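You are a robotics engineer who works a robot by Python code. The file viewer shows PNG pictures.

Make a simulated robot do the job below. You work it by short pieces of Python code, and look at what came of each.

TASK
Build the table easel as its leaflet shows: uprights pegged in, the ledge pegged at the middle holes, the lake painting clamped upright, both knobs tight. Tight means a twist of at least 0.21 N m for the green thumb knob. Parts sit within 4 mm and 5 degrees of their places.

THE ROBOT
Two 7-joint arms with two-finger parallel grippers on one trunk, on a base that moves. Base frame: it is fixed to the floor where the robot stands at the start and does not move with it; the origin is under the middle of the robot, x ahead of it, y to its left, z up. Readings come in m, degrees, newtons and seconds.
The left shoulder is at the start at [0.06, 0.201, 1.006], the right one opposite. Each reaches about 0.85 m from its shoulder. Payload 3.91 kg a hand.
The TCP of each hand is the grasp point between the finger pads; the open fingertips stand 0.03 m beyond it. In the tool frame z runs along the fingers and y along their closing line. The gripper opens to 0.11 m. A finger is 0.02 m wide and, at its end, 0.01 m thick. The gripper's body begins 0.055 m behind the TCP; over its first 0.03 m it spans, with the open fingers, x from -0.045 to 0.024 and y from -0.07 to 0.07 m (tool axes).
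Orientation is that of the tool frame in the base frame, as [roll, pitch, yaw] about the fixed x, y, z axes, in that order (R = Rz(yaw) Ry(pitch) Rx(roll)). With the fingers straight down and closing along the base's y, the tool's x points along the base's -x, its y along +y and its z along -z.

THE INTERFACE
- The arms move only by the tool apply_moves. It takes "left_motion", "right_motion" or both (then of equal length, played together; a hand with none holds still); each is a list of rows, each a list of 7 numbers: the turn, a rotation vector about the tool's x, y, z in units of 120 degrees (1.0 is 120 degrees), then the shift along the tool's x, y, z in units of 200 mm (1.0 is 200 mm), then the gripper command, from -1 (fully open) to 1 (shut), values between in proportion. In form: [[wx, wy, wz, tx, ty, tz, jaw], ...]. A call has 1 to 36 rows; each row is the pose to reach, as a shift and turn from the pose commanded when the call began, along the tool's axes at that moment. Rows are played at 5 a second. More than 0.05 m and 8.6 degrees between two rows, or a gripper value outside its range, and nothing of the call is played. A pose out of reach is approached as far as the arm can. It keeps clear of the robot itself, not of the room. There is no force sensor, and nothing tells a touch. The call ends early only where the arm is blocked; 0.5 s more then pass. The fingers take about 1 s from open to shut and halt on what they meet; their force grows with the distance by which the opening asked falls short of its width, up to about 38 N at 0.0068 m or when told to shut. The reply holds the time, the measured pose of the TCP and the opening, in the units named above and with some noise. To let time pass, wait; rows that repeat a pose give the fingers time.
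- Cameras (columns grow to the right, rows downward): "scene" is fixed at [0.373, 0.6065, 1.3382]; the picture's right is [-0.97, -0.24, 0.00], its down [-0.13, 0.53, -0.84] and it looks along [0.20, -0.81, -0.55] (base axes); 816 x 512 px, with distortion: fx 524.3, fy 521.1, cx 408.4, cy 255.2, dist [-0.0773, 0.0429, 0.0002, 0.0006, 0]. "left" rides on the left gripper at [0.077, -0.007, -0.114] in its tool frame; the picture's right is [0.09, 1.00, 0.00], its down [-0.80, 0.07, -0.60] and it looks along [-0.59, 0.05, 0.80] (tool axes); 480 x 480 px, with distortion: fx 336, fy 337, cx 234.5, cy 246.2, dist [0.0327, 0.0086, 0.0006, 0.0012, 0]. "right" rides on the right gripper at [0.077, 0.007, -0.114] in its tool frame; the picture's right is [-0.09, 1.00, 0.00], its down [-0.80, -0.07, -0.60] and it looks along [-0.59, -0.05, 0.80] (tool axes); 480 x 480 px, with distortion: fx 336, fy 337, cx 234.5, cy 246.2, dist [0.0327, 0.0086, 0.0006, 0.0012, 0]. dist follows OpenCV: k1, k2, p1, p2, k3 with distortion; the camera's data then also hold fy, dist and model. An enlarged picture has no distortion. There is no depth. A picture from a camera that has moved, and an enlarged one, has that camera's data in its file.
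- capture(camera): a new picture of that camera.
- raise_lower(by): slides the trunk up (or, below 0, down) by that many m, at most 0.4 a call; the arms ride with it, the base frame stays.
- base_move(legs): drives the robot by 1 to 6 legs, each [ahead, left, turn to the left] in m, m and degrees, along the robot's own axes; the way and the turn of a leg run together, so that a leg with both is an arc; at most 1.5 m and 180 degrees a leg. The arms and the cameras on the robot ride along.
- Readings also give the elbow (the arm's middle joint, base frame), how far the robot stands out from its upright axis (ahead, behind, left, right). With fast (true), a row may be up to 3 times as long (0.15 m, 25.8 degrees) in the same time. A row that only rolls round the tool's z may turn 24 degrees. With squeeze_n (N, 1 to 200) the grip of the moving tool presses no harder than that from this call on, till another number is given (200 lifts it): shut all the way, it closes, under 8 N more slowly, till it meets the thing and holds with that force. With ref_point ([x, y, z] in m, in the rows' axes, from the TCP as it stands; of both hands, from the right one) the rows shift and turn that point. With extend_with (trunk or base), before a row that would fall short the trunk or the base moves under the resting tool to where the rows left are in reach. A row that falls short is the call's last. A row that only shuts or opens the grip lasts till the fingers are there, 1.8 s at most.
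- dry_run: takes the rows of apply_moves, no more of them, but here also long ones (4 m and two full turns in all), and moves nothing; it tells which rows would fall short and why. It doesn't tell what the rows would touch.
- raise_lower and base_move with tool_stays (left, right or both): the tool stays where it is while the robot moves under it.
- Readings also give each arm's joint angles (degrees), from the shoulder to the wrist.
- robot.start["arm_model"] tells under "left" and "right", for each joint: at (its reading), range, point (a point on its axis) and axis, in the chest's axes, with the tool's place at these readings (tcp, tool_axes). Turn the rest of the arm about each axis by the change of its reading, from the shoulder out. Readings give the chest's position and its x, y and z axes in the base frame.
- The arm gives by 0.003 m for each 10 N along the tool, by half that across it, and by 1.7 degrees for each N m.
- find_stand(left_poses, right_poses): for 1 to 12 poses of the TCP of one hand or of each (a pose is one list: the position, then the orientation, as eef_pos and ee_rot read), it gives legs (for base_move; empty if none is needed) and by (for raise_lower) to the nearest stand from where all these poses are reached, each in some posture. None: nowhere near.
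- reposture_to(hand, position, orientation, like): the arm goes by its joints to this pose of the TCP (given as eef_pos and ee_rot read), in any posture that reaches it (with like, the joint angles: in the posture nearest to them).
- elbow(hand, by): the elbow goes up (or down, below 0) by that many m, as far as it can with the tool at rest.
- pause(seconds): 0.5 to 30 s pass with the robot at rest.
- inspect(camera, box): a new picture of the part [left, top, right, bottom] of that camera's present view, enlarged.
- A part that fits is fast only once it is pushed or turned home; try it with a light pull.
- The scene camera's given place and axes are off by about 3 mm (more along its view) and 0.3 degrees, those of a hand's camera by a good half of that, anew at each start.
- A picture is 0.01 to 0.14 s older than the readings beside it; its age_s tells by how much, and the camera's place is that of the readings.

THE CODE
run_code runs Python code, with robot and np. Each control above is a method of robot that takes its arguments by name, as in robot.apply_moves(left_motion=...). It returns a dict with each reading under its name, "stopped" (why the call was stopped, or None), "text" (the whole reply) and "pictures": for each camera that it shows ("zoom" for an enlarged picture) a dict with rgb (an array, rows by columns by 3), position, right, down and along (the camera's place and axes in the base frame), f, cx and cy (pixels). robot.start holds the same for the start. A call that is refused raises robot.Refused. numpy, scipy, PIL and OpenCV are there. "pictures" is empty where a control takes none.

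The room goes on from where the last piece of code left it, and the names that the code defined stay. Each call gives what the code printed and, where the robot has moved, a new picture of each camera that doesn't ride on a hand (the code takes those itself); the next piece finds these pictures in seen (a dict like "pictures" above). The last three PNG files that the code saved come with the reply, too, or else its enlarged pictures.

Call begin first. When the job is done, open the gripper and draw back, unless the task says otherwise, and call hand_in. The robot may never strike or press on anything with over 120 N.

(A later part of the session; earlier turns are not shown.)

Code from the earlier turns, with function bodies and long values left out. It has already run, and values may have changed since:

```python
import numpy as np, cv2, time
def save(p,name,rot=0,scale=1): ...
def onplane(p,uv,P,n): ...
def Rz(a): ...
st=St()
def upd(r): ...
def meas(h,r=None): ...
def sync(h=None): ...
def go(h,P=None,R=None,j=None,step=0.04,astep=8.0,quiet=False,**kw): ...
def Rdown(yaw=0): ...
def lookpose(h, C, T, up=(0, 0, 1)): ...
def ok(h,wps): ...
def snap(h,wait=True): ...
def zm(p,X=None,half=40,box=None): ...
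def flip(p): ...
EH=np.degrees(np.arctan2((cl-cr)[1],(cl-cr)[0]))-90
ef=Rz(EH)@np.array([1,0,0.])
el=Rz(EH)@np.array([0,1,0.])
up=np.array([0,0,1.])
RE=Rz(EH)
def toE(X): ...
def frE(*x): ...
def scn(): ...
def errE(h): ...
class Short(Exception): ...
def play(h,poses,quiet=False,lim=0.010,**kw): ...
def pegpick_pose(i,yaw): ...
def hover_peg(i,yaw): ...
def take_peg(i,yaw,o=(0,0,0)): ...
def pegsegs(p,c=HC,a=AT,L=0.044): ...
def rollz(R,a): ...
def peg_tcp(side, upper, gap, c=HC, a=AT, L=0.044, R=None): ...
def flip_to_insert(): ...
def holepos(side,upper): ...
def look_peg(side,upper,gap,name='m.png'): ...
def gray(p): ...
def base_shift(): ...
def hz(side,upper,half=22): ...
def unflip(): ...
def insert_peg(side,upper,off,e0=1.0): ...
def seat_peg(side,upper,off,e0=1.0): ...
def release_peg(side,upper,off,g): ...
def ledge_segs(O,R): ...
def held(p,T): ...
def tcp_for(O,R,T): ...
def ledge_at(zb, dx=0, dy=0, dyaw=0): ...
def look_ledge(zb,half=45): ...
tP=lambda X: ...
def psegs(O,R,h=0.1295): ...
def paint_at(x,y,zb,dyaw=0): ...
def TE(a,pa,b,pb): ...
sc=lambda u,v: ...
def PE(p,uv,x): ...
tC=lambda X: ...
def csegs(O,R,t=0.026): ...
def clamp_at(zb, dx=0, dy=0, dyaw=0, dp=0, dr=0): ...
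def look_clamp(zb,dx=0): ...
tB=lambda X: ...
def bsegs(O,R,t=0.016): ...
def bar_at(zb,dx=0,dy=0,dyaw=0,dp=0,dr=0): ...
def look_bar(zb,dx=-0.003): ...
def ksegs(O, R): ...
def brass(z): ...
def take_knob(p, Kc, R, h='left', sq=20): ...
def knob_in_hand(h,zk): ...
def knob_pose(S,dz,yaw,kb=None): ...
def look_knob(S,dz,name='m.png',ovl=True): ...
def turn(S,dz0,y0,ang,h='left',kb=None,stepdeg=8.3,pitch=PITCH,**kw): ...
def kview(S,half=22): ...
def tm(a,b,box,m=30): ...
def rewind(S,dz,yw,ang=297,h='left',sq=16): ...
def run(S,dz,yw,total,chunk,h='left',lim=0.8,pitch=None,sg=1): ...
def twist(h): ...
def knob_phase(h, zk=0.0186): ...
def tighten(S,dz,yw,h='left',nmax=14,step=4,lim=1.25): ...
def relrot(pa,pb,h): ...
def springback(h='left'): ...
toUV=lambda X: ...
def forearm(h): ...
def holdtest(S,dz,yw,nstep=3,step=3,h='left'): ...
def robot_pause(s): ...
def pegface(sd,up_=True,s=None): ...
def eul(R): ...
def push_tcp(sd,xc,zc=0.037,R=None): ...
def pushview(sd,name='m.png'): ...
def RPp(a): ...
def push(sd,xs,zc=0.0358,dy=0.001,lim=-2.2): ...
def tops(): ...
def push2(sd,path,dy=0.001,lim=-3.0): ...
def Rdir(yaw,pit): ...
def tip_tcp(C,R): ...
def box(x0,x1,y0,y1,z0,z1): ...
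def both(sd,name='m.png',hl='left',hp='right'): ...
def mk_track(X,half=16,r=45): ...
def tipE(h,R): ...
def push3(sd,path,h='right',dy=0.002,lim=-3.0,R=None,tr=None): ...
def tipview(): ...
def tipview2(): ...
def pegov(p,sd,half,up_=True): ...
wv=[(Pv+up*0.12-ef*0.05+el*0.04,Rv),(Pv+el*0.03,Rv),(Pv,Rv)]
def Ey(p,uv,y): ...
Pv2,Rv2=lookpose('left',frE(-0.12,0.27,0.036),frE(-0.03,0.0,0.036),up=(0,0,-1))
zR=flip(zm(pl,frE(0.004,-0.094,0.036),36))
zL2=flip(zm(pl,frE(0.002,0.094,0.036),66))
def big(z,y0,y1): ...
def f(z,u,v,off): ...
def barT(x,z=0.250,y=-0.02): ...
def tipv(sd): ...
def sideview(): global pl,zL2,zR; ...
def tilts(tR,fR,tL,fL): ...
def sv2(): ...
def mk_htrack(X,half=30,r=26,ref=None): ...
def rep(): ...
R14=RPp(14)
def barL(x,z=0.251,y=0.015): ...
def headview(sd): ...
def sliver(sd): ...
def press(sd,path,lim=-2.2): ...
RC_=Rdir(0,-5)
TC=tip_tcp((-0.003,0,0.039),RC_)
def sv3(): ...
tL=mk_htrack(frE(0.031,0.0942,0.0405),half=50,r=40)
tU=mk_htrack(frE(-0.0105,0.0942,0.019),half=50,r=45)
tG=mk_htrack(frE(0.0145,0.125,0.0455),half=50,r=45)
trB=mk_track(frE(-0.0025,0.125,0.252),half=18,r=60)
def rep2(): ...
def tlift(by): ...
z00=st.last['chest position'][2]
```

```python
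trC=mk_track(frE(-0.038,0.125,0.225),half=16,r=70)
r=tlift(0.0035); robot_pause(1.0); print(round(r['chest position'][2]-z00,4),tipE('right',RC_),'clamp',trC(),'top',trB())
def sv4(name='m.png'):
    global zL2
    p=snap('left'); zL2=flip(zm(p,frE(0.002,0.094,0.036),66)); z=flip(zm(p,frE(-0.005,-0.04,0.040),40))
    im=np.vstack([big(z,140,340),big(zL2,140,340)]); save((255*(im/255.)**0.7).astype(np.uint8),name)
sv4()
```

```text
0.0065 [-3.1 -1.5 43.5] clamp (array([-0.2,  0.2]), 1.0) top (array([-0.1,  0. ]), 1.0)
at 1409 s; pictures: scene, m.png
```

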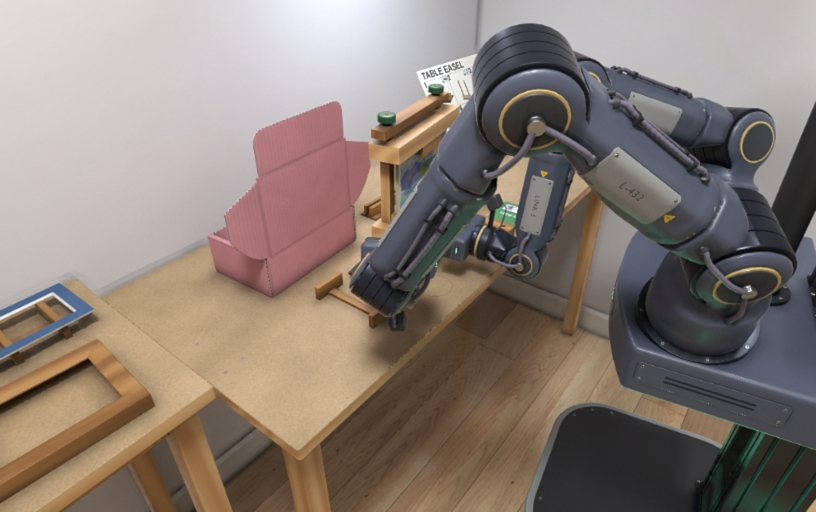

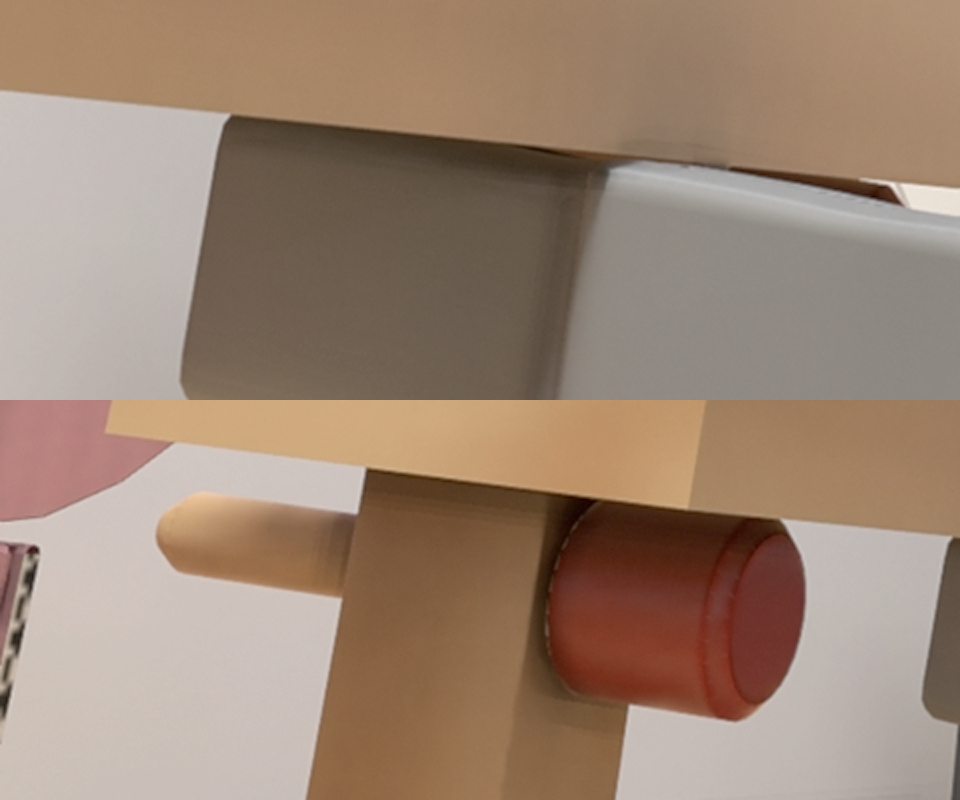

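```python
for i in range(3):
    robot_pause(1.5); print(tipE('right',RC_),'clamp',trC()[0],'top',trB()[0],st.last['right_ee_rot'])
sv4()
```

```text
[-3.1 -1.5 43.5] clamp [-0.4  0.1] top [-0.3  0. ] [0.3, -85.3, 165.9]
[-3.1 -1.5 43.5] clamp [-0.4  0.1] top [-0.1  0. ] [0.3, -85.3, 166.0]
[-3.1 -1.5 43.5] clamp [-0.4  0.1] top [-0.1  0. ] [0.3, -85.3, 165.9]
at 1414 s; pictures: scene, m.png
```

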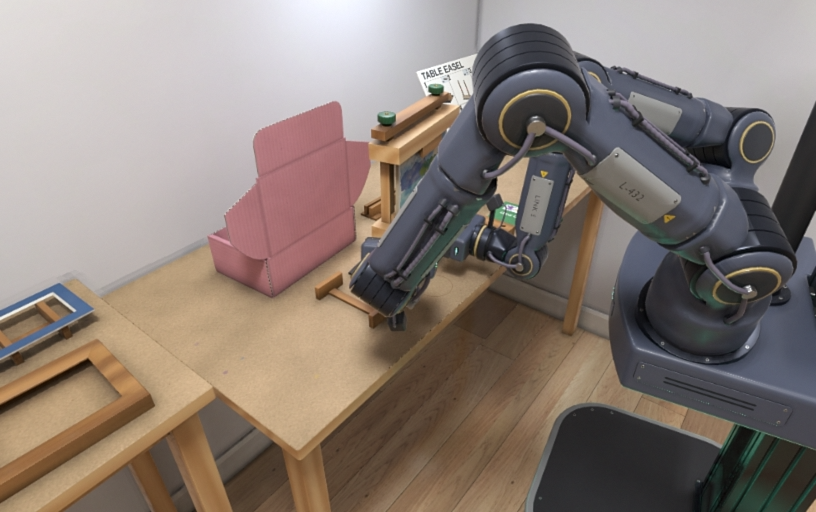

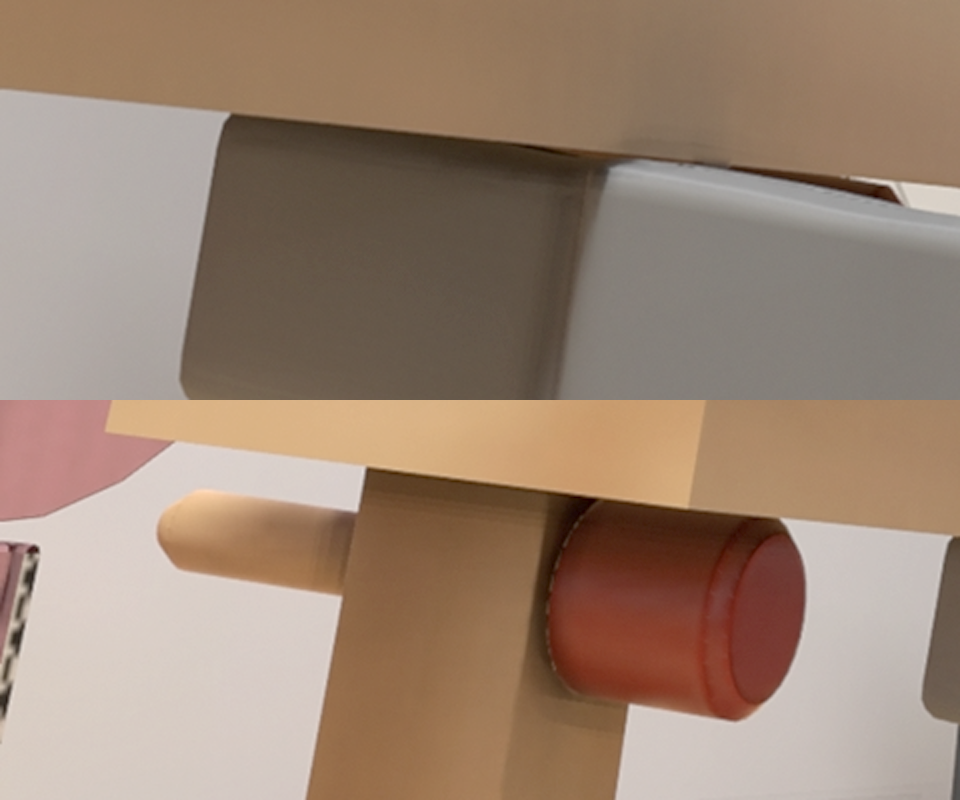

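```python
r=tlift(0.003); robot_pause(1.0); print(round(r['chest position'][2]-z00,4),tipE('right',RC_),'clamp',trC(),'top',trB(),st.last['right_ee_rot'])
sv4()
```

```text
0.0123 [-3.7 -1.  48. ] clamp (array([-0.6,  4.1]), 1.0) top (array([1.1, 0.1]), 0.95) [0.3, -85.3, 166.0]
at 1416 s; pictures: scene, m.png
```

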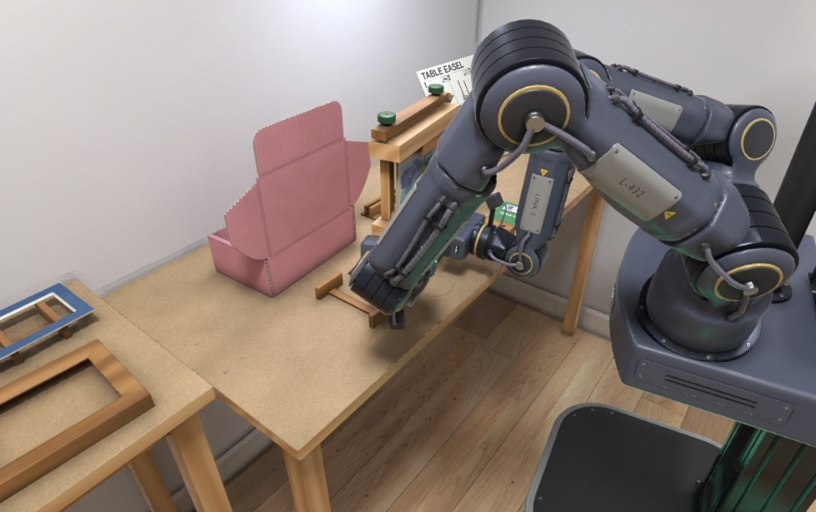

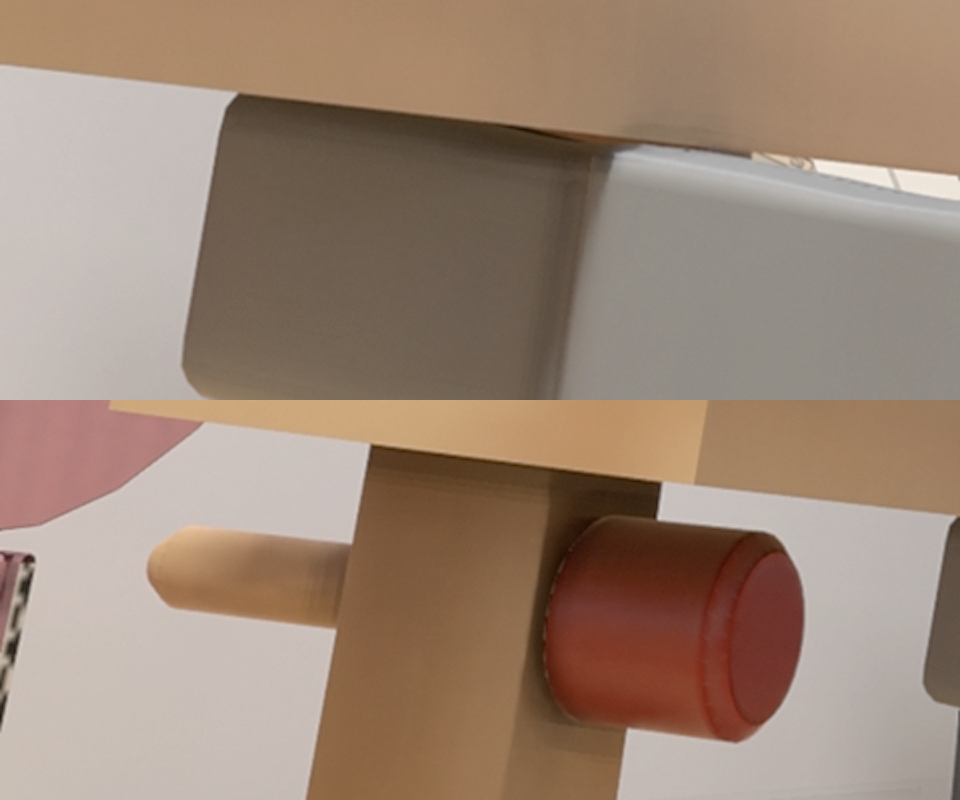

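```python
r=tlift(-0.011); robot_pause(1.0); print(round(r['chest position'][2]-z00,4),tipE('right',RC_),'clamp',trC(),'top',trB())
P=st.cmd['right'][0]
go('right',P-ef*0.04,RC_,quiet=True); go('right',TC-ef*0.075+up*0.012,RC_,quiet=True); go('right',push_tcp(-1,-0.095,0.06,R14),R14,quiet=True)
go('left',Pv2,Rv2,quiet=True)
print('clamp',trC(),'top',trB()); sideview()
```

```text
0.0007 [-2.6  0.4 37.8] clamp (array([-0.1, -0.4]), 1.0) top (array([ 0.1, -0. ]), 0.99)
clamp (array([-0.1, -0.4]), 1.0) top (array([ 0.1, -0. ]), 0.99)
at 1422 s; pictures: scene, m.png
```

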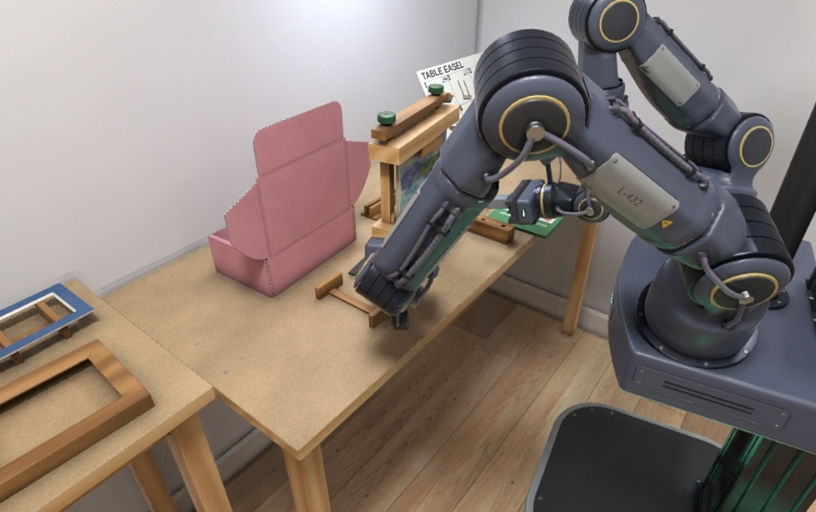

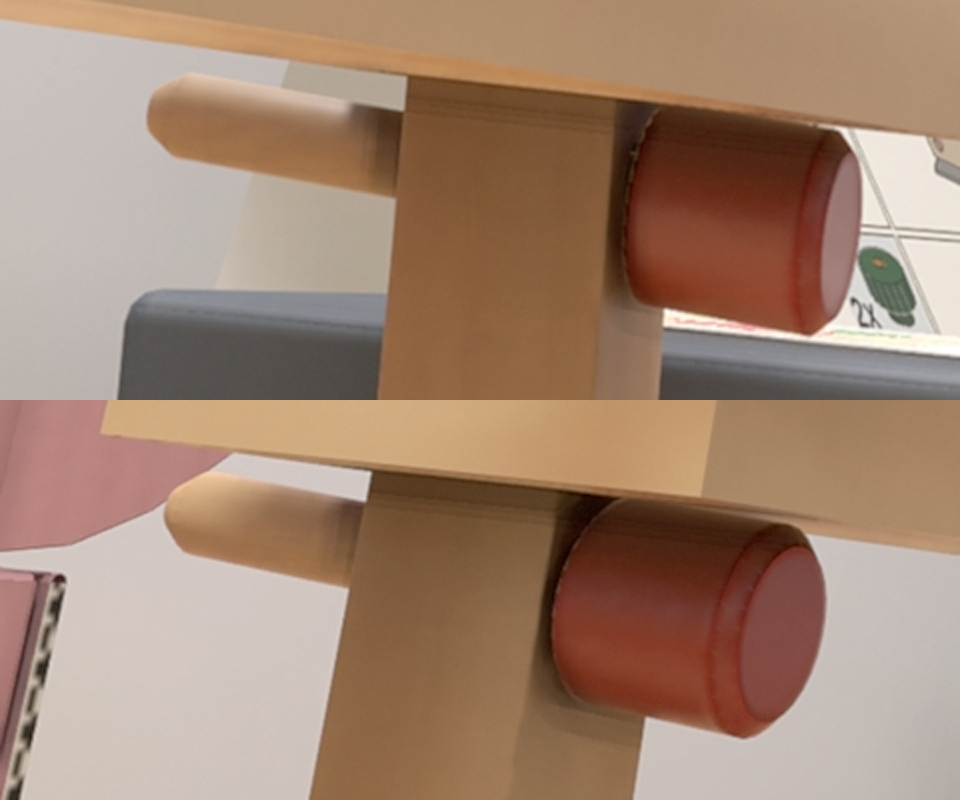

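```python
tilts((180,114),(839,234),(203,513),(783,635))
u0=Ey(zR,f(zR,408,82,0),-0.0832); u1=Ey(zR,f(zR,378,398,0),-0.0832); print('R upright',u0,u1,np.degrees(np.arctan2(u0[0]-u1[0],u0[2]-u1[2])))
u0=Ey(zL2,f(zL2,371,476,400),0.1052); u1=Ey(zL2,f(zL2,309,798,400),0.1052); print('L upright',u0,u1,np.degrees(np.arctan2(u0[0]-u1[0],u0[2]-u1[2])))
go('left',Pv2+el*0.04+up*0.005,Rv2,quiet=True)
Pv3,Rv3=lookpose('left',frE(-0.02,0.345,0.036),frE(0.0,0.094,0.02),up=(0,0,-1)); print(np.round(toE(Pv3),3),ok('left',[(Pv3,Rv3)]))
```

```text
R [ 30.8 -94.2  40.6] [-26.4 -94.2  35.7] 4.9
L [30.6 94.2 40.9] [-26.2  94.2  35.3] 5.63
R upright [  6.7 -83.2  44.4] [  7.2 -83.2  20.6] -1.203515809305026
L upright [  5.7 105.2  44.4] [  6.1 105.2  20.9] -0.9751531430925614
[-0.002  0.212  0.066] (True, 'every row is in reach')
at 1423 s; pictures: scene
```

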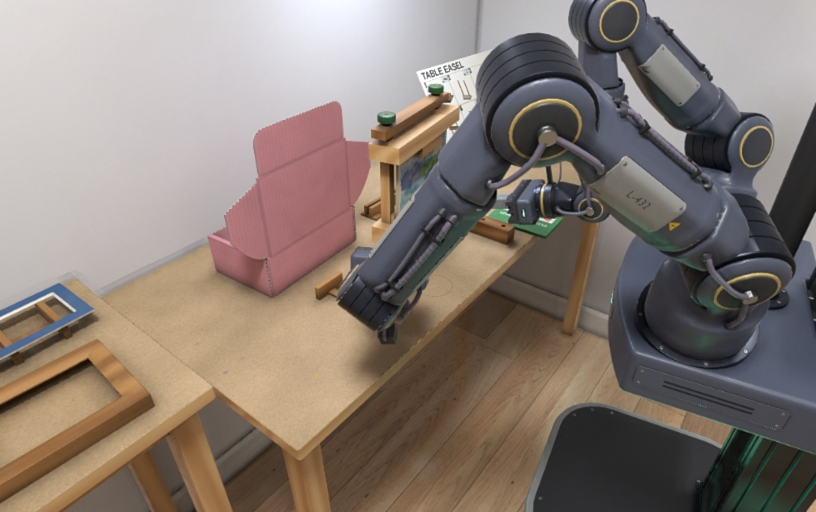

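```python
RLo=Rdir(-50,25)@Rz(180); print(np.round(RLo.T@RE,2))
def edgeT(R,C,sx,sy): return frE(*C)-R@np.array([sx*0.010,sy*0.0105,0.030])
def LP(x,z=0.0375): return edgeT(RLo,(x,0.0942,z),-1,1)
print(np.round(toE(LP(-0.05)),3),ok('left',[(LP(-0.06,0.06)+el*0.02,RLo),(LP(-0.05),RLo),(LP(-0.022),RLo)]))
print(ok('right',[(push_tcp(0,-0.085,0.05,R14),R14),(TC-ef*0.075+up*0.012,RC_),(TC,RC_)]))
```

```text
[[-0.27  0.32 -0.91]
 [ 0.77  0.64 -0.  ]
 [ 0.58 -0.69 -0.42]]
[-0.078  0.112  0.041] (True, 'every row is in reach')
(True, 'every row is in reach')
at 1423 s; pictures: scene
```

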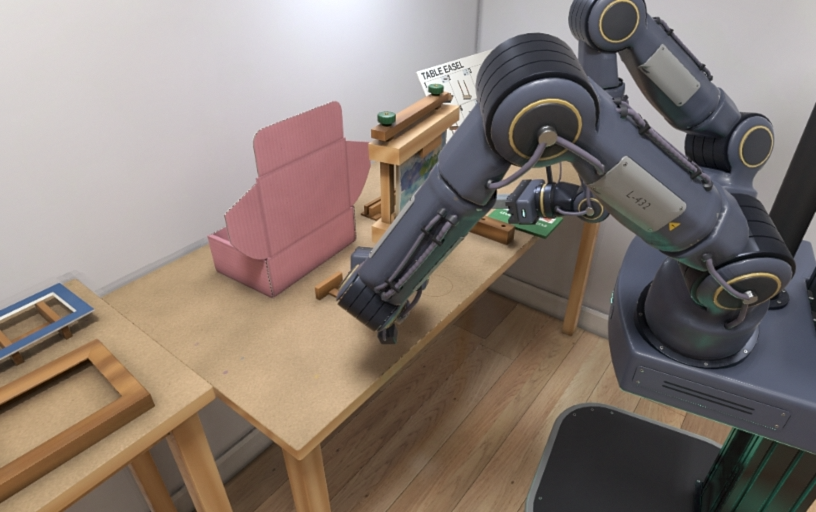

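```python
go('right',push_tcp(0,-0.085,0.05,R14),R14,quiet=True); go('right',TC-ef*0.075+up*0.012,RC_,quiet=True); go('right',TC-ef*0.045,RC_,quiet=True); go('right',TC,RC_,step=0.015,quiet=True)
print(tipE('right',RC_))
go('left',LP(-0.06,0.06)+el*0.02,RLo,quiet=True); go('left',LP(-0.05),RLo,quiet=True); print(st.last['left_joint angles'],errE('left')[0])
for dz_ in (0.005,0.007,0.009,0.0105):
    go('right',TC+up*dz_,RC_,step=0.001,quiet=True); robot_pause(0.6); c=trC()[0]; print(dz_,errE('right')[0],tipE('right',RC_),'clamp',c,'top',trB()[0])
    if c[1]>2.6: break
dzC=dz_
def lv(name='m.png',h='left',sd=1):
    p=snap(h); z=flip(zm(p,frE(-0.012,sd*0.094,0.035),70)); im=cv2.resize(np.ascontiguousarray(z['rgb'][90:390]),None,fx=2,fy=2,interpolation=cv2.INTER_CUBIC)
    im=(255*(im/255.)**0.7).astype(np.uint8)
    if name: save(im,name)
    return im
go('left',LP(-0.032),RLo,quiet=True); print(errE('left')[0]); _=lv()
```

```text
[-2.5 -0.7 38.8]
[12.9, 43.6, -5.1, 118.2, 107.3, 46.0, -172.6] [ 0.4 -0.2  0.4]
0.005 [-0.5 -2.7 -0.8] [-3.5 -2.5 43.2] clamp [-0.1 -0.3] top [ 0.1 -0. ]
0.007 [-0.7 -0.8 -1.7] [-3.7 -0.5 44.2] clamp [-0.2 -0.2] top [0. 0.]
0.009 [-0.  -0.3 -1.4] [-2.9 -0.1 46.3] clamp [-0.6  3. ] top [-0.4  0.1]
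[ 0.3 -0.2  1.3]
at 1435 s; pictures: scene, m.png
```

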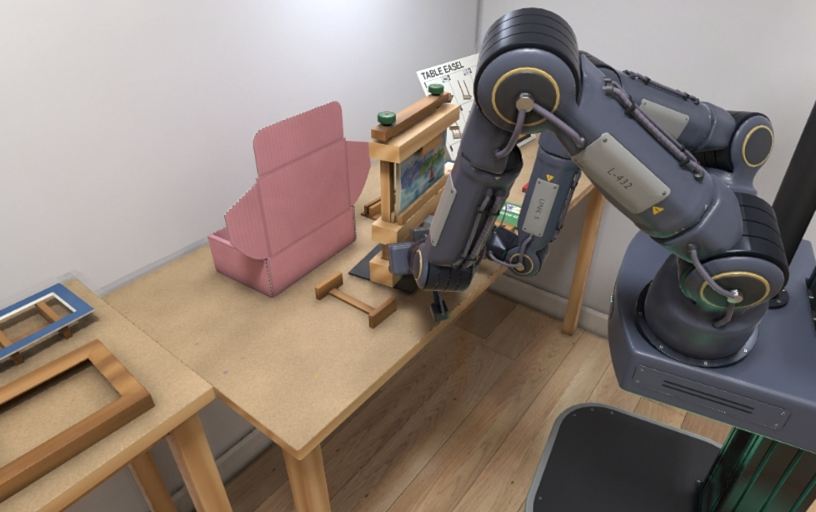

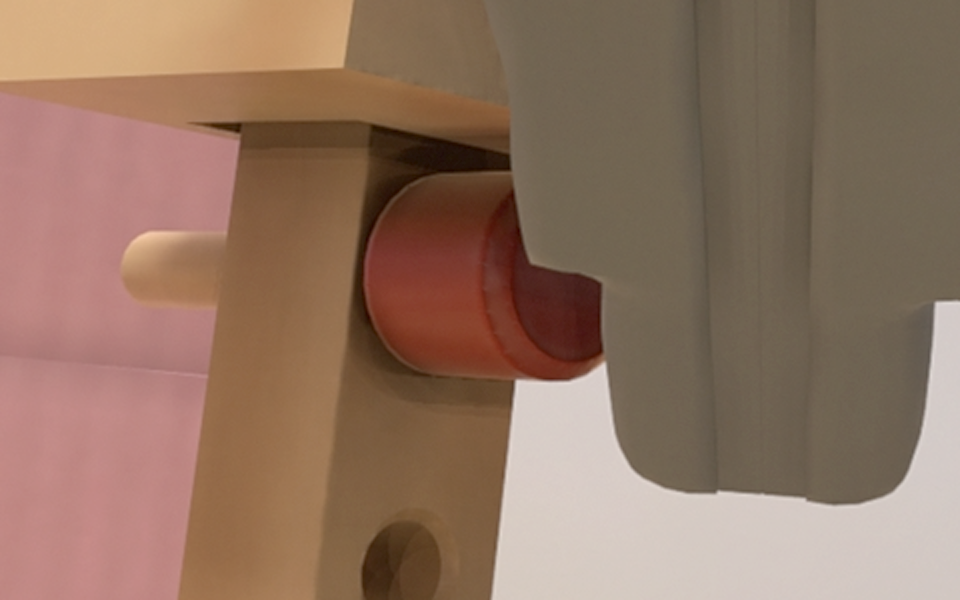

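```python
dzC=0.011; go('right',TC+up*dzC,RC_,step=0.001,quiet=True); robot_pause(0.6); print(tipE('right',RC_),'clamp',trC()[0],'top',trB()[0])
def edgeE(h,sx,sy): P,R=meas(h); return np.round(toE(P+R@np.array([sx*0.010,sy*0.0105,0.030]))*1000,1)
trB=mk_track(frE(-0.0025,0.094,0.270),half=22,r=70)
ims=[]
for x in (-0.030,-0.027,-0.0255,-0.0245,-0.0235,-0.0225,-0.0215):
    go('left',LP(x,0.0345),RLo,quiet=True); k=trB()[0]; print(x,errE('left')[0],edgeE('left',-1,1),'top',k,'clamp',trC()[0]); ims.append(lv(None))
    if k[0]>0.7 or errE('left')[0][0]<-1.8: break
save(np.vstack([ims[0][100:500],ims[-1][100:500]]),'m.png')
```

```text
[-3.3 -0.7 48.8] clamp [-0.7  4.3] top [0.9 0.1]
-0.03 [-0.8  0.9  0.3] [-30.8  95.1  34.8] top [0. 0.] clamp [-0.7  4.4]
-0.027 [-0.2  0.9 -0.2] [-27.2  95.2  34.3] top [0. 0.] clamp [-0.5  4.5]
-0.0255 [0.5 0.7 1. ] [-25.   94.9  35.5] top [0. 0.] clamp [-0.7  4.4]
-0.0245 [0.5 0.4 1.5] [-24.1  94.6  36. ] top [ 0.2 -0. ] clamp [-0.5  4.4]
-0.0235 [-0.5  0.5  1.6] [-23.9  94.7  36.1] top [ 0.2 -0. ] clamp [-0.5  4.4]
-0.0225 [-0.   2.1  2.3] [-22.5  96.4  36.8] top [ 5.1 -0.2] clamp [3.7 5. ]
at 1442 s; pictures: scene, m.png
```

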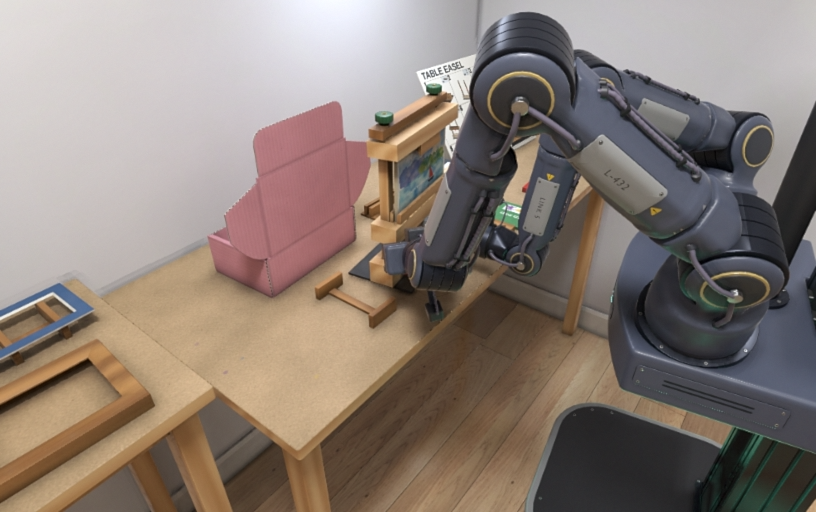

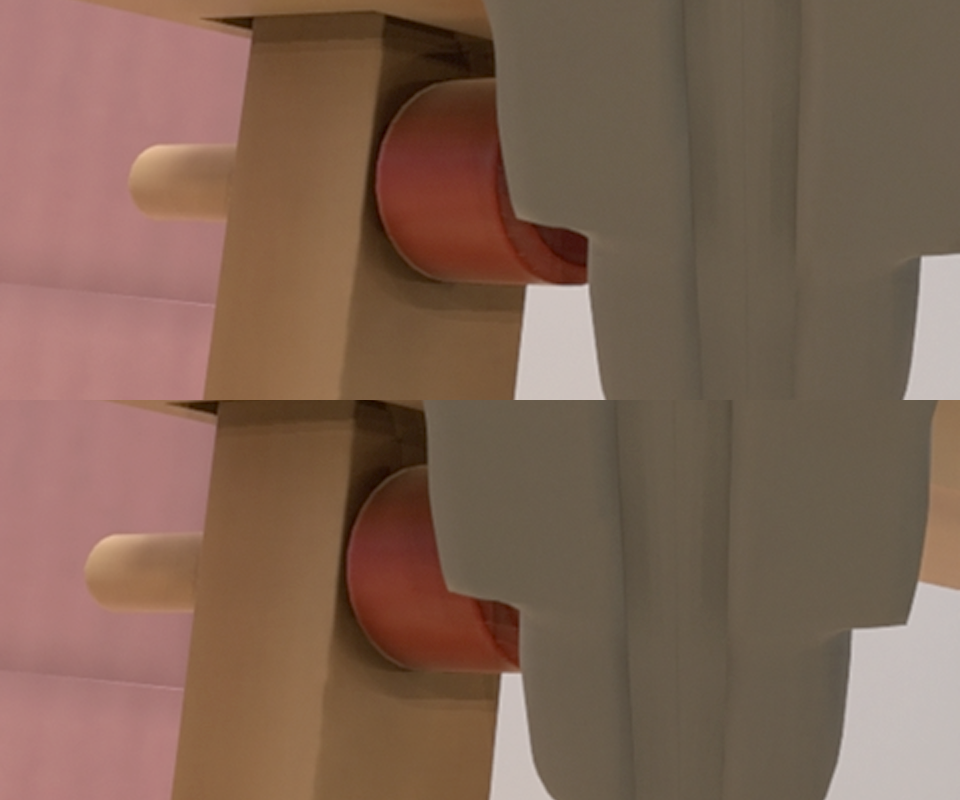

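```python
for x in (-0.025,-0.028,-0.04):
    go('left',LP(x,0.0345),RLo,step=0.002,quiet=True); print(x,'top',trB()[0],'clamp',trC()[0])
robot_pause(1.0); a=lv(None); print('top',trB()[0],'clamp',trC()[0],tipE('right',RC_))
go('right',TC+up*0.002,RC_,step=0.0005,quiet=True); robot_pause(1.0); print(tipE('right',RC_),'top',trB()[0],'clamp',trC()[0])
b=lv(None); save(np.vstack([a[100:500],b[100:500]]),'m.png')
```

```text
-0.025 top [0. 0.] clamp [-0.7  4.5]
-0.028 top [-0.2  0. ] clamp [-0.7  4.6]
-0.04 top [-0.2  0. ] clamp [-0.7  4.8]
top [-0.2  0. ] clamp [-0.7  4.8] [-3.2 -0.4 49. ]
[-3.2 -1.5 40.5] top [0. 0.] clamp [-0.2 -0.3]
at 1452 s; pictures: scene, m.png
```

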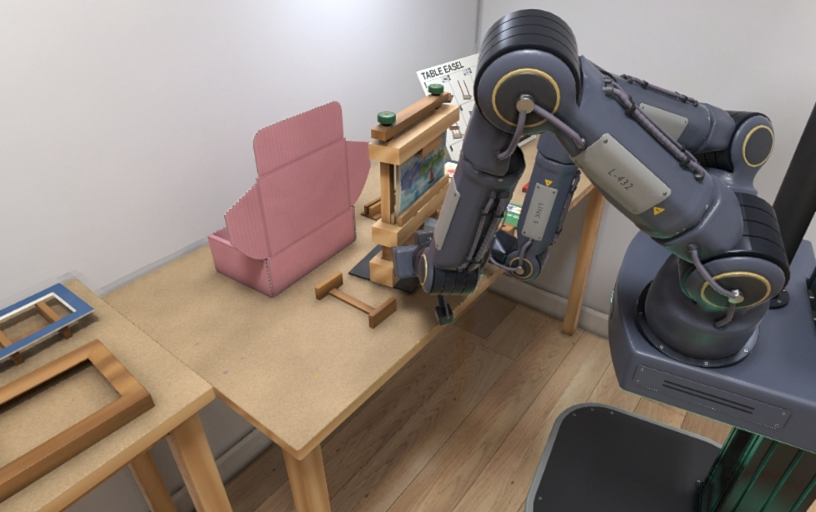

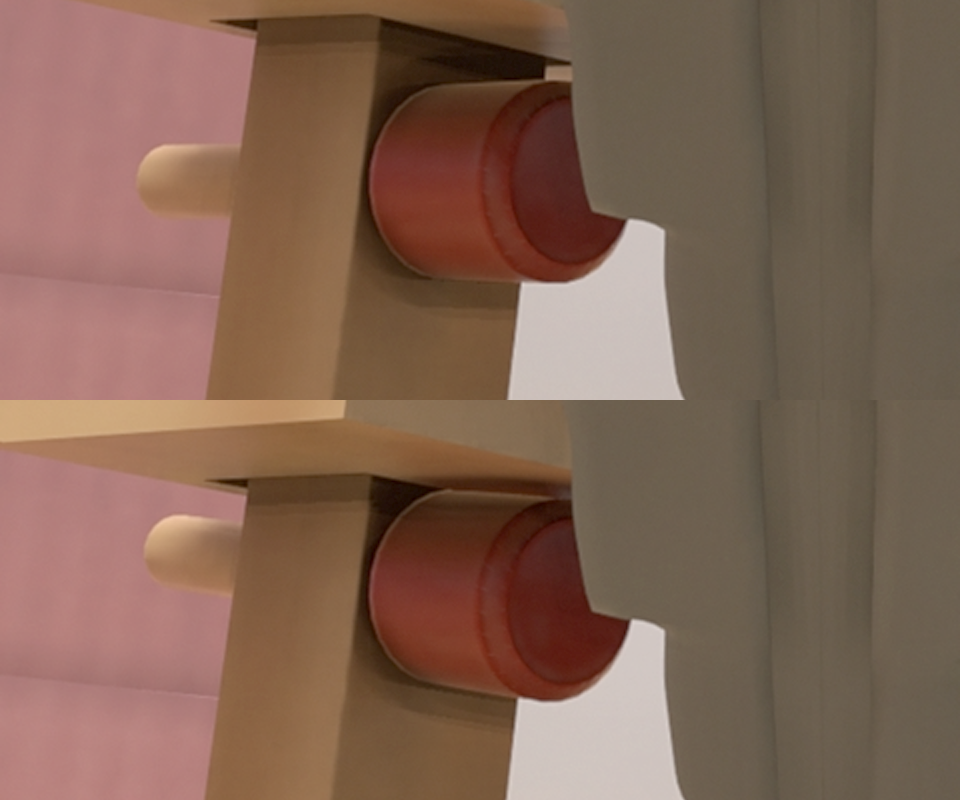

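```python
go('right',TC+ef*0.006+up*0.001,RC_,step=0.003,quiet=True)
go('right',TC+ef*0.006+up*0.0095,RC_,step=0.001,quiet=True); robot_pause(0.8); print(tipE('right',RC_),'top',trB()[0],'clamp',trC()[0]); a=lv(None)
go('right',TC+ef*0.002+up*0.009,RC_,step=0.0007,quiet=True); robot_pause(0.5); print(errE('right')[0],tipE('right',RC_),'top',trB()[0],'clamp',trC()[0],base_shift()[0]); b=lv(None)
go('right',TC-ef*0.004+up*0.002,RC_,step=0.0005,quiet=True); robot_pause(1.0); print(tipE('right',RC_),'top',trB()[0],'clamp',trC()[0]); c=lv(None)
save(np.vstack([a[100:420],b[100:420],c[100:420]]),'m.png')
```

```text
[ 1.9 -1.4 46.9] top [-0.2  0. ] clamp [-0.4  1.7]
[-0.1 -1.6 -0.9] [-1.  -1.4 46.9] top [-0.2  0. ] clamp [-0.3  1.9] (array([0.1, 0.1]), 0.98)
[-7.4 -1.7 40.7] top [0. 0.] clamp [-0.2 -0.4]
at 1465 s; pictures: scene, m.png
```

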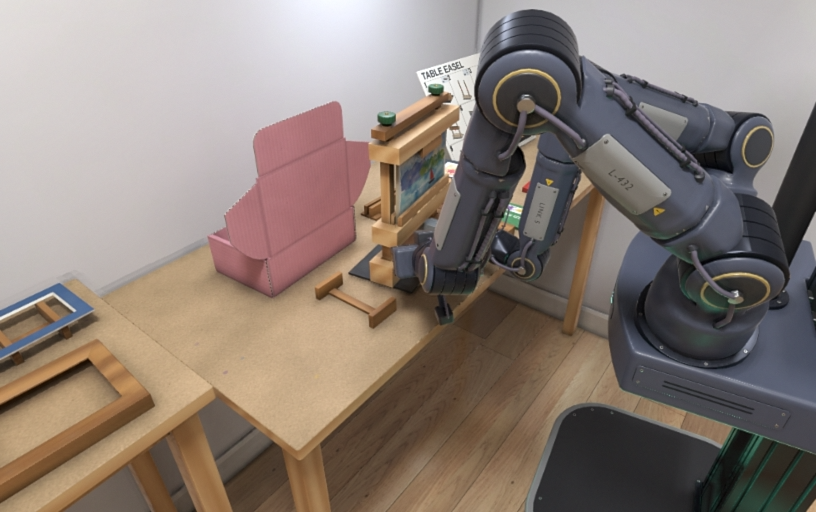

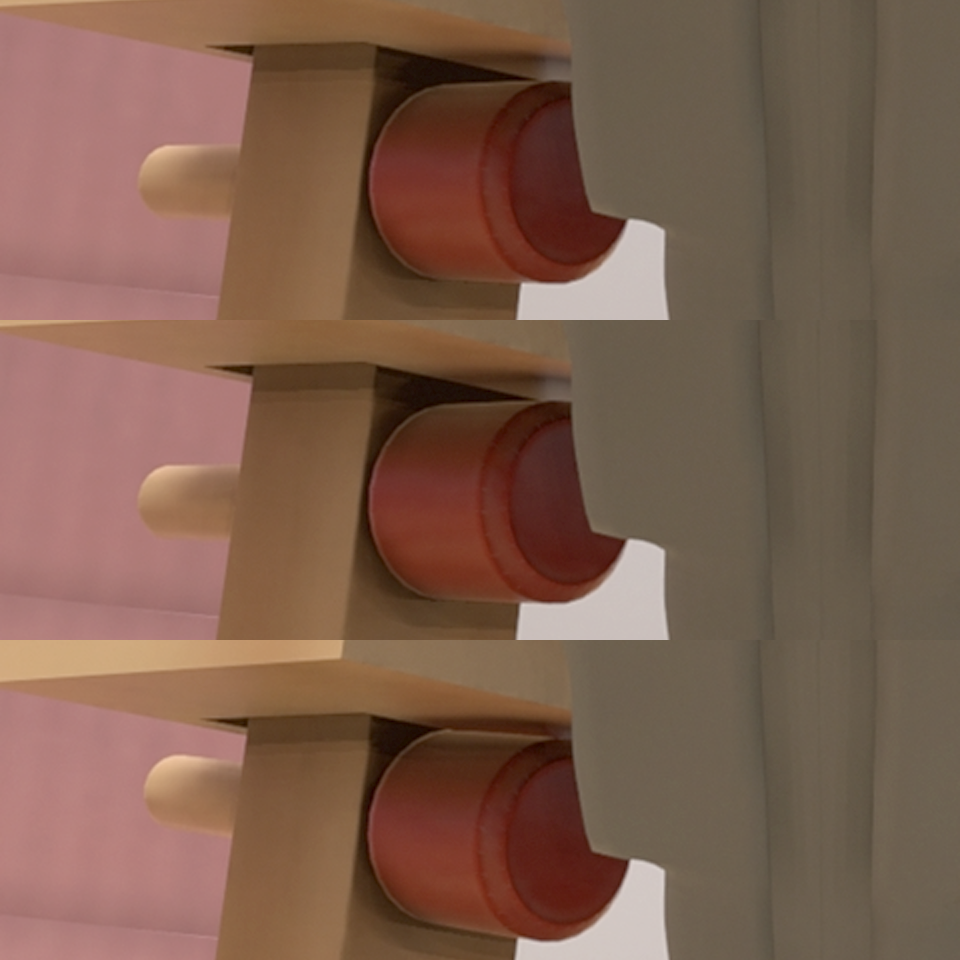

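```python
P=st.cmd['right'][0]
go('right',P-ef*0.04,RC_,quiet=True); go('right',TC-ef*0.075+up*0.012,RC_,quiet=True); go('right',push_tcp(-1,-0.095,0.06,R14),R14,quiet=True)
go('left',LP(-0.06,0.06)+el*0.02,RLo,quiet=True); go('left',Pv2+el*0.05+up*0.005,Rv2,quiet=True)
Pv3,Rv3=lookpose('left',frE(-0.03,0.315,0.034),frE(0.0,0.094,0.03),up=(0,0,-1)); print(np.round(toE(Pv3),3),ok('left',[(Pv3,Rv3)]))
go('left',Pv3,Rv3,quiet=True); robot_pause(0.5)
def side3():
    global p3,zA,zB
    p3=snap('left'); zA=flip(zm(p3,frE(0.004,0.094,0.036),58)); zB=flip(zm(p3,frE(0.0,0.125,0.0),58))
    im=np.vstack([big(zA,140,340),big(zB,140,340)]); save((255*(im/255.)**0.7).astype(np.uint8),'m.png')
side3()
```

```text
[-0.005  0.184  0.07 ] (True, 'every row is in reach')
at 1471 s; pictures: scene, m.png
```

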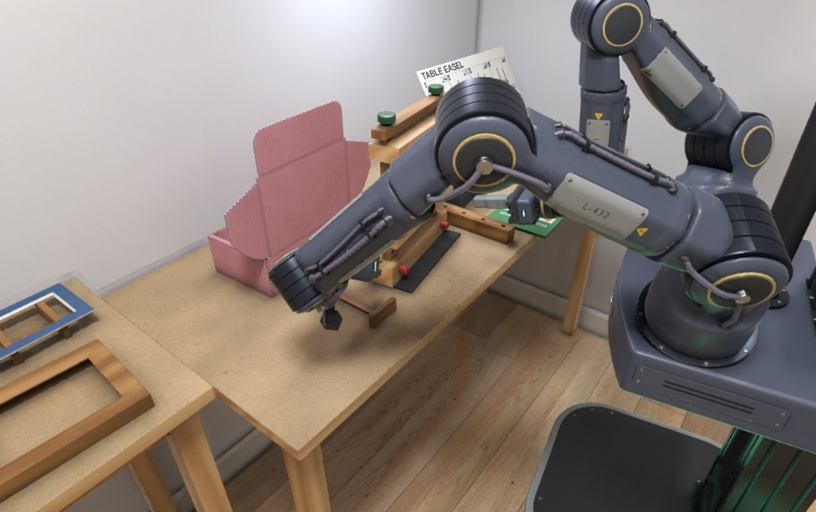

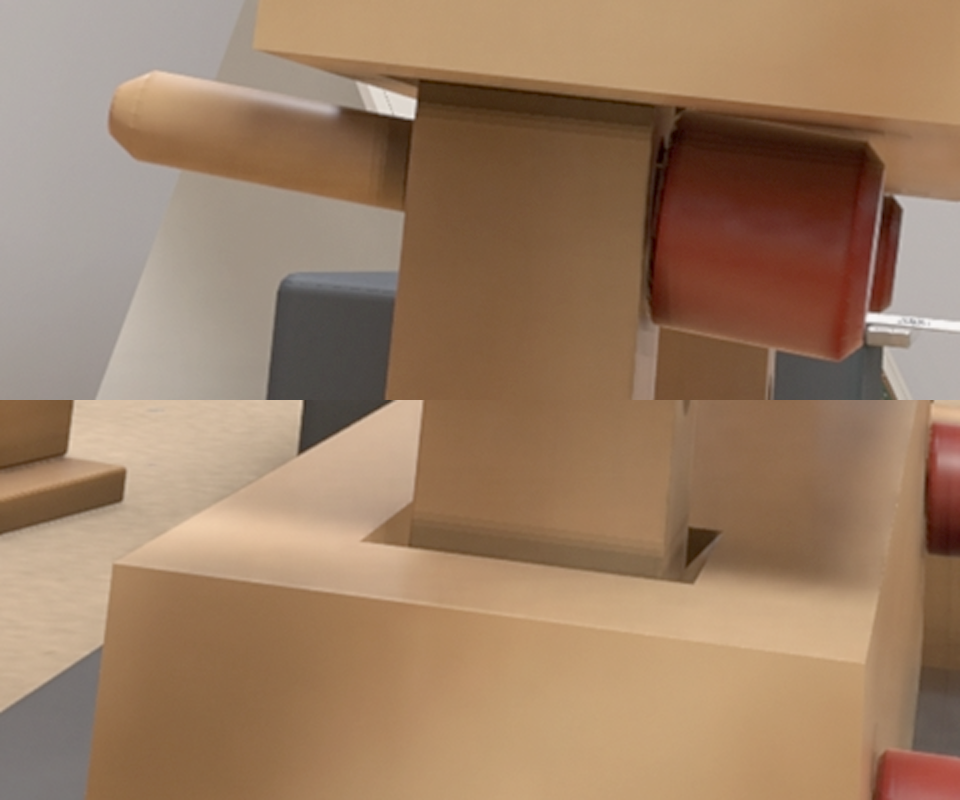

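```python
def Ey2(z,u,v,off,y): return toE(onplane(z,f(z,u,v,off),frE(0,y,0),el))*1000
def slope(a,b): return round(float(np.degrees(np.arctan2(a[2]-b[2],a[0]-b[0]))),2)
a=Ey2(zA,146,115,0,0.0942); b=Ey2(zA,854,250,0,0.0942); print('peg',a.round(1),b.round(1),slope(a,b))
a=Ey2(zB,115,563,400,0.125); b=Ey2(zB,864,662,400,0.125); print('base top edge',a.round(1),b.round(1),slope(a,b))
a=Ey2(zA,255,48,0,0.125); b=Ey2(zA,958,121,0,0.125); print('ledge',a.round(1),b.round(1),slope(a,b))
a=Ey2(zA,418,85,0,0.104); b=Ey2(zB,410,545,400,0.104); print('upright',a.round(1),b.round(1),np.degrees(np.arctan2(a[0]-b[0],a[2]-b[2])))
```

```text
peg [31.3 94.2 40.3] [-24.4  94.2  35.1] 5.35
base top edge [ 23.6 125.   -0.2] [-23.7 125.   -0.2] -0.01
ledge [ 15.7 125.   44.5] [-31.5 125.   43.6] 1.14
upright [  8.  104.   43.9] [  8.5 104.   -0.5] -0.7307847712921712
at 1471 s; pictures: none, as the robot has not moved
```

```python
TC2=TC-ef*0.020
go('right',push_tcp(0,-0.085,0.05,R14),R14,quiet=True); go('right',TC-ef*0.075+up*0.012,RC_,quiet=True); go('right',TC-ef*0.045,RC_,quiet=True); go('right',TC2,RC_,step=0.01,quiet=True)
trB=mk_track(frE(-0.0025,0.094,0.270),half=22,r=70); trC=mk_track(frE(-0.038,0.125,0.225),half=16,r=70)
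tL=mk_htrack(frE(0.033,0.0942,0.0403),half=50,r=40); tU=mk_htrack(frE(-0.0087,0.0942,0.019),half=50,r=45); tG=mk_htrack(frE(0.0157,0.125,0.0445),half=50,r=45); tF=mk_htrack(frE(-0.0355,0.125,0.0435),half=50,r=45)
def rep3():
    p=snap('left'); return 'tip',tL(p)[0],'upr',tU(p)[0],'ledge rear',tG(p)[0],'front',tF(p)[0],'top',trB()[0]
print(tipE('right',RC_),rep3())
for dz_ in (0.004,0.006,0.0075,0.009):
    go('right',TC2+up*dz_,RC_,step=0.0008,quiet=True); robot_pause(0.6); q=rep3(); print(dz_,errE('right')[0],q)
    if q[5][1]>1.6 or errE('right')[0][2]<-3: break
side3()
```

```text
[-23.3  -1.4  37.7] ('tip', array([0., 0.]), 'upr', array([0.1, 0. ]), 'ledge rear', array([0.1, 0.1]), 'front', array([0., 0.]), 'top', array([0., 0.]))
0.004 [-0.4 -0.9 -1.3] ('tip', array([-0.1, -0.1]), 'upr', array([0., 0.]), 'ledge rear', array([0., 0.]), 'front', array([-0.5,  0.7]), 'top', array([0., 0.]))
0.006 [ 0.7 -1.1 -1.9] ('tip', array([-0.1,  0. ]), 'upr', array([0.1, 0. ]), 'ledge rear', array([-0. ,  0.1]), 'front', array([-0.1,  0.2]), 'top', array([ 0.3, -0.1]))
0.0075 [-0.3 -0.9 -1.3] ('tip', array([ 1.6, -0.2]), 'upr', array([1.1, 0.6]), 'ledge rear', array([2.4, 0.1]), 'front', array([0.9, 2.1]), 'top', array([8. , 0.1]))
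0.009 [ 0.1 -1.7 -2.2] ('tip', array([ 2. , -3.1]), 'upr', array([0.9, 0.5]), 'ledge rear', array([ 2.6, -1.7]), 'front', array([0.3, 4.1]), 'top', array([8.2, 0.1]))
at 1485 s; pictures: scene, m.png
```

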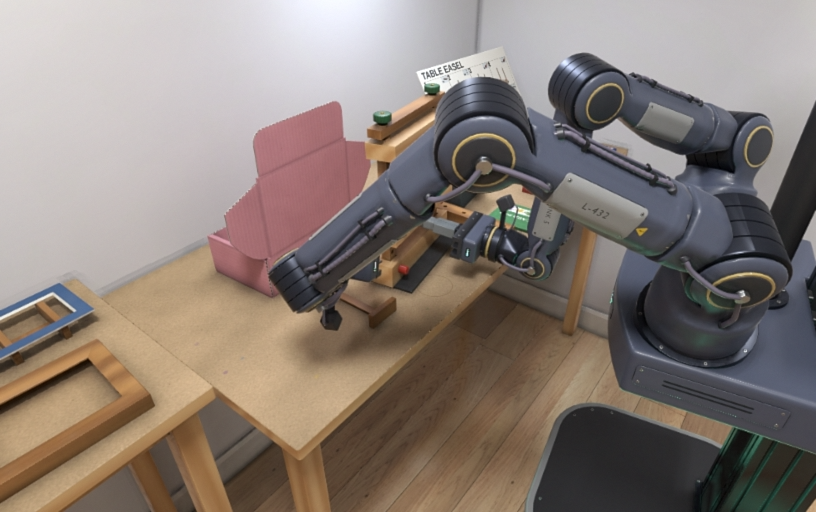

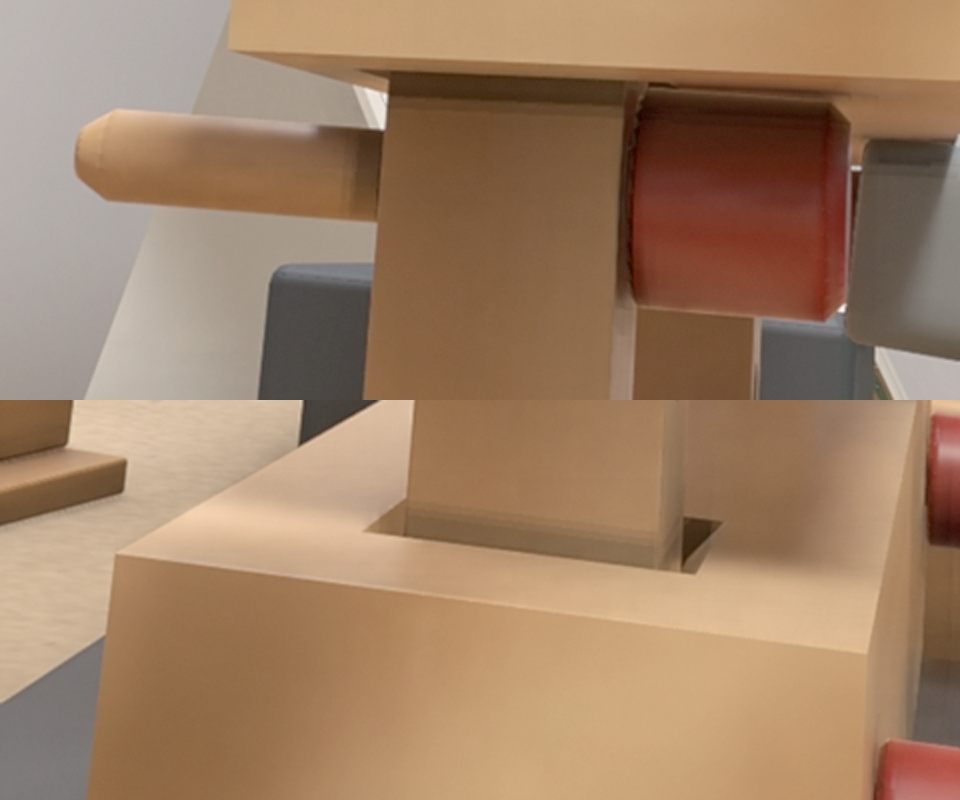

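```python
go('right',TC2+up*0.010,RC_,step=0.0005,quiet=True); robot_pause(0.8); print(errE('right')[0],rep3())
for dz_ in (0.008,0.0065,0.005,0.0035,0.001):
    go('right',TC2+up*dz_,RC_,step=0.0004,quiet=True); robot_pause(0.5); print(dz_,tipE('right',RC_),rep3())
robot_pause(5); print(rep3()); side3()
```

```text
[-1.4 -0.4 -1.7] ('tip', array([ 2. , -3.2]), 'upr', array([1.1, 0.5]), 'ledge rear', array([ 2.8, -1.8]), 'front', array([1. , 4.1]), 'top', array([8.2, 0.1]))
0.008 [-22.6  -0.8  45.4] ('tip', array([ 1.8, -3.1]), 'upr', array([0.9, 0.5]), 'ledge rear', array([ 2.8, -1.8]), 'front', array([0.6, 4.2]), 'top', array([ 8. , -0.1]))
0.0065 [-24.1  -2.4  44.4] ('tip', array([ 1. , -1.5]), 'upr', array([0.3, 0.4]), 'ledge rear', array([ 0.5, -0.7]), 'front', array([-0.,  2.]), 'top', array([ 4.1, -0. ]))
0.005 [-23.7  -0.7  44.2] ('tip', array([ 0.9, -1. ]), 'upr', array([0.3, 0.5]), 'ledge rear', array([ 0.4, -0.4]), 'front', array([-0. ,  1.7]), 'top', array([ 3.4, -0.1]))
0.0035 [-24.   -0.5  42.6] ('tip', array([ 0.8, -0.8]), 'upr', array([0.3, 0.5]), 'ledge rear', array([ 0.3, -0.3]), 'front', array([0. , 1.1]), 'top', array([ 3.3, -0.1]))
0.001 [-23.5  -2.6  39.2] ('tip', array([ 0.8, -0.8]), 'upr', array([0.3, 0.5]), 'ledge rear', array([ 0.3, -0.3]), 'front', array([0.1, 0.8]), 'top', array([ 3.3, -0.1]))
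('tip', array([ 0.8, -0.8]), 'upr', array([0.3, 0.6]), 'ledge rear', array([ 0.3, -0.3]), 'front', array([0.1, 0.9]), 'top', array([ 3.3, -0.1]))
at 1504 s; pictures: scene, m.png
```

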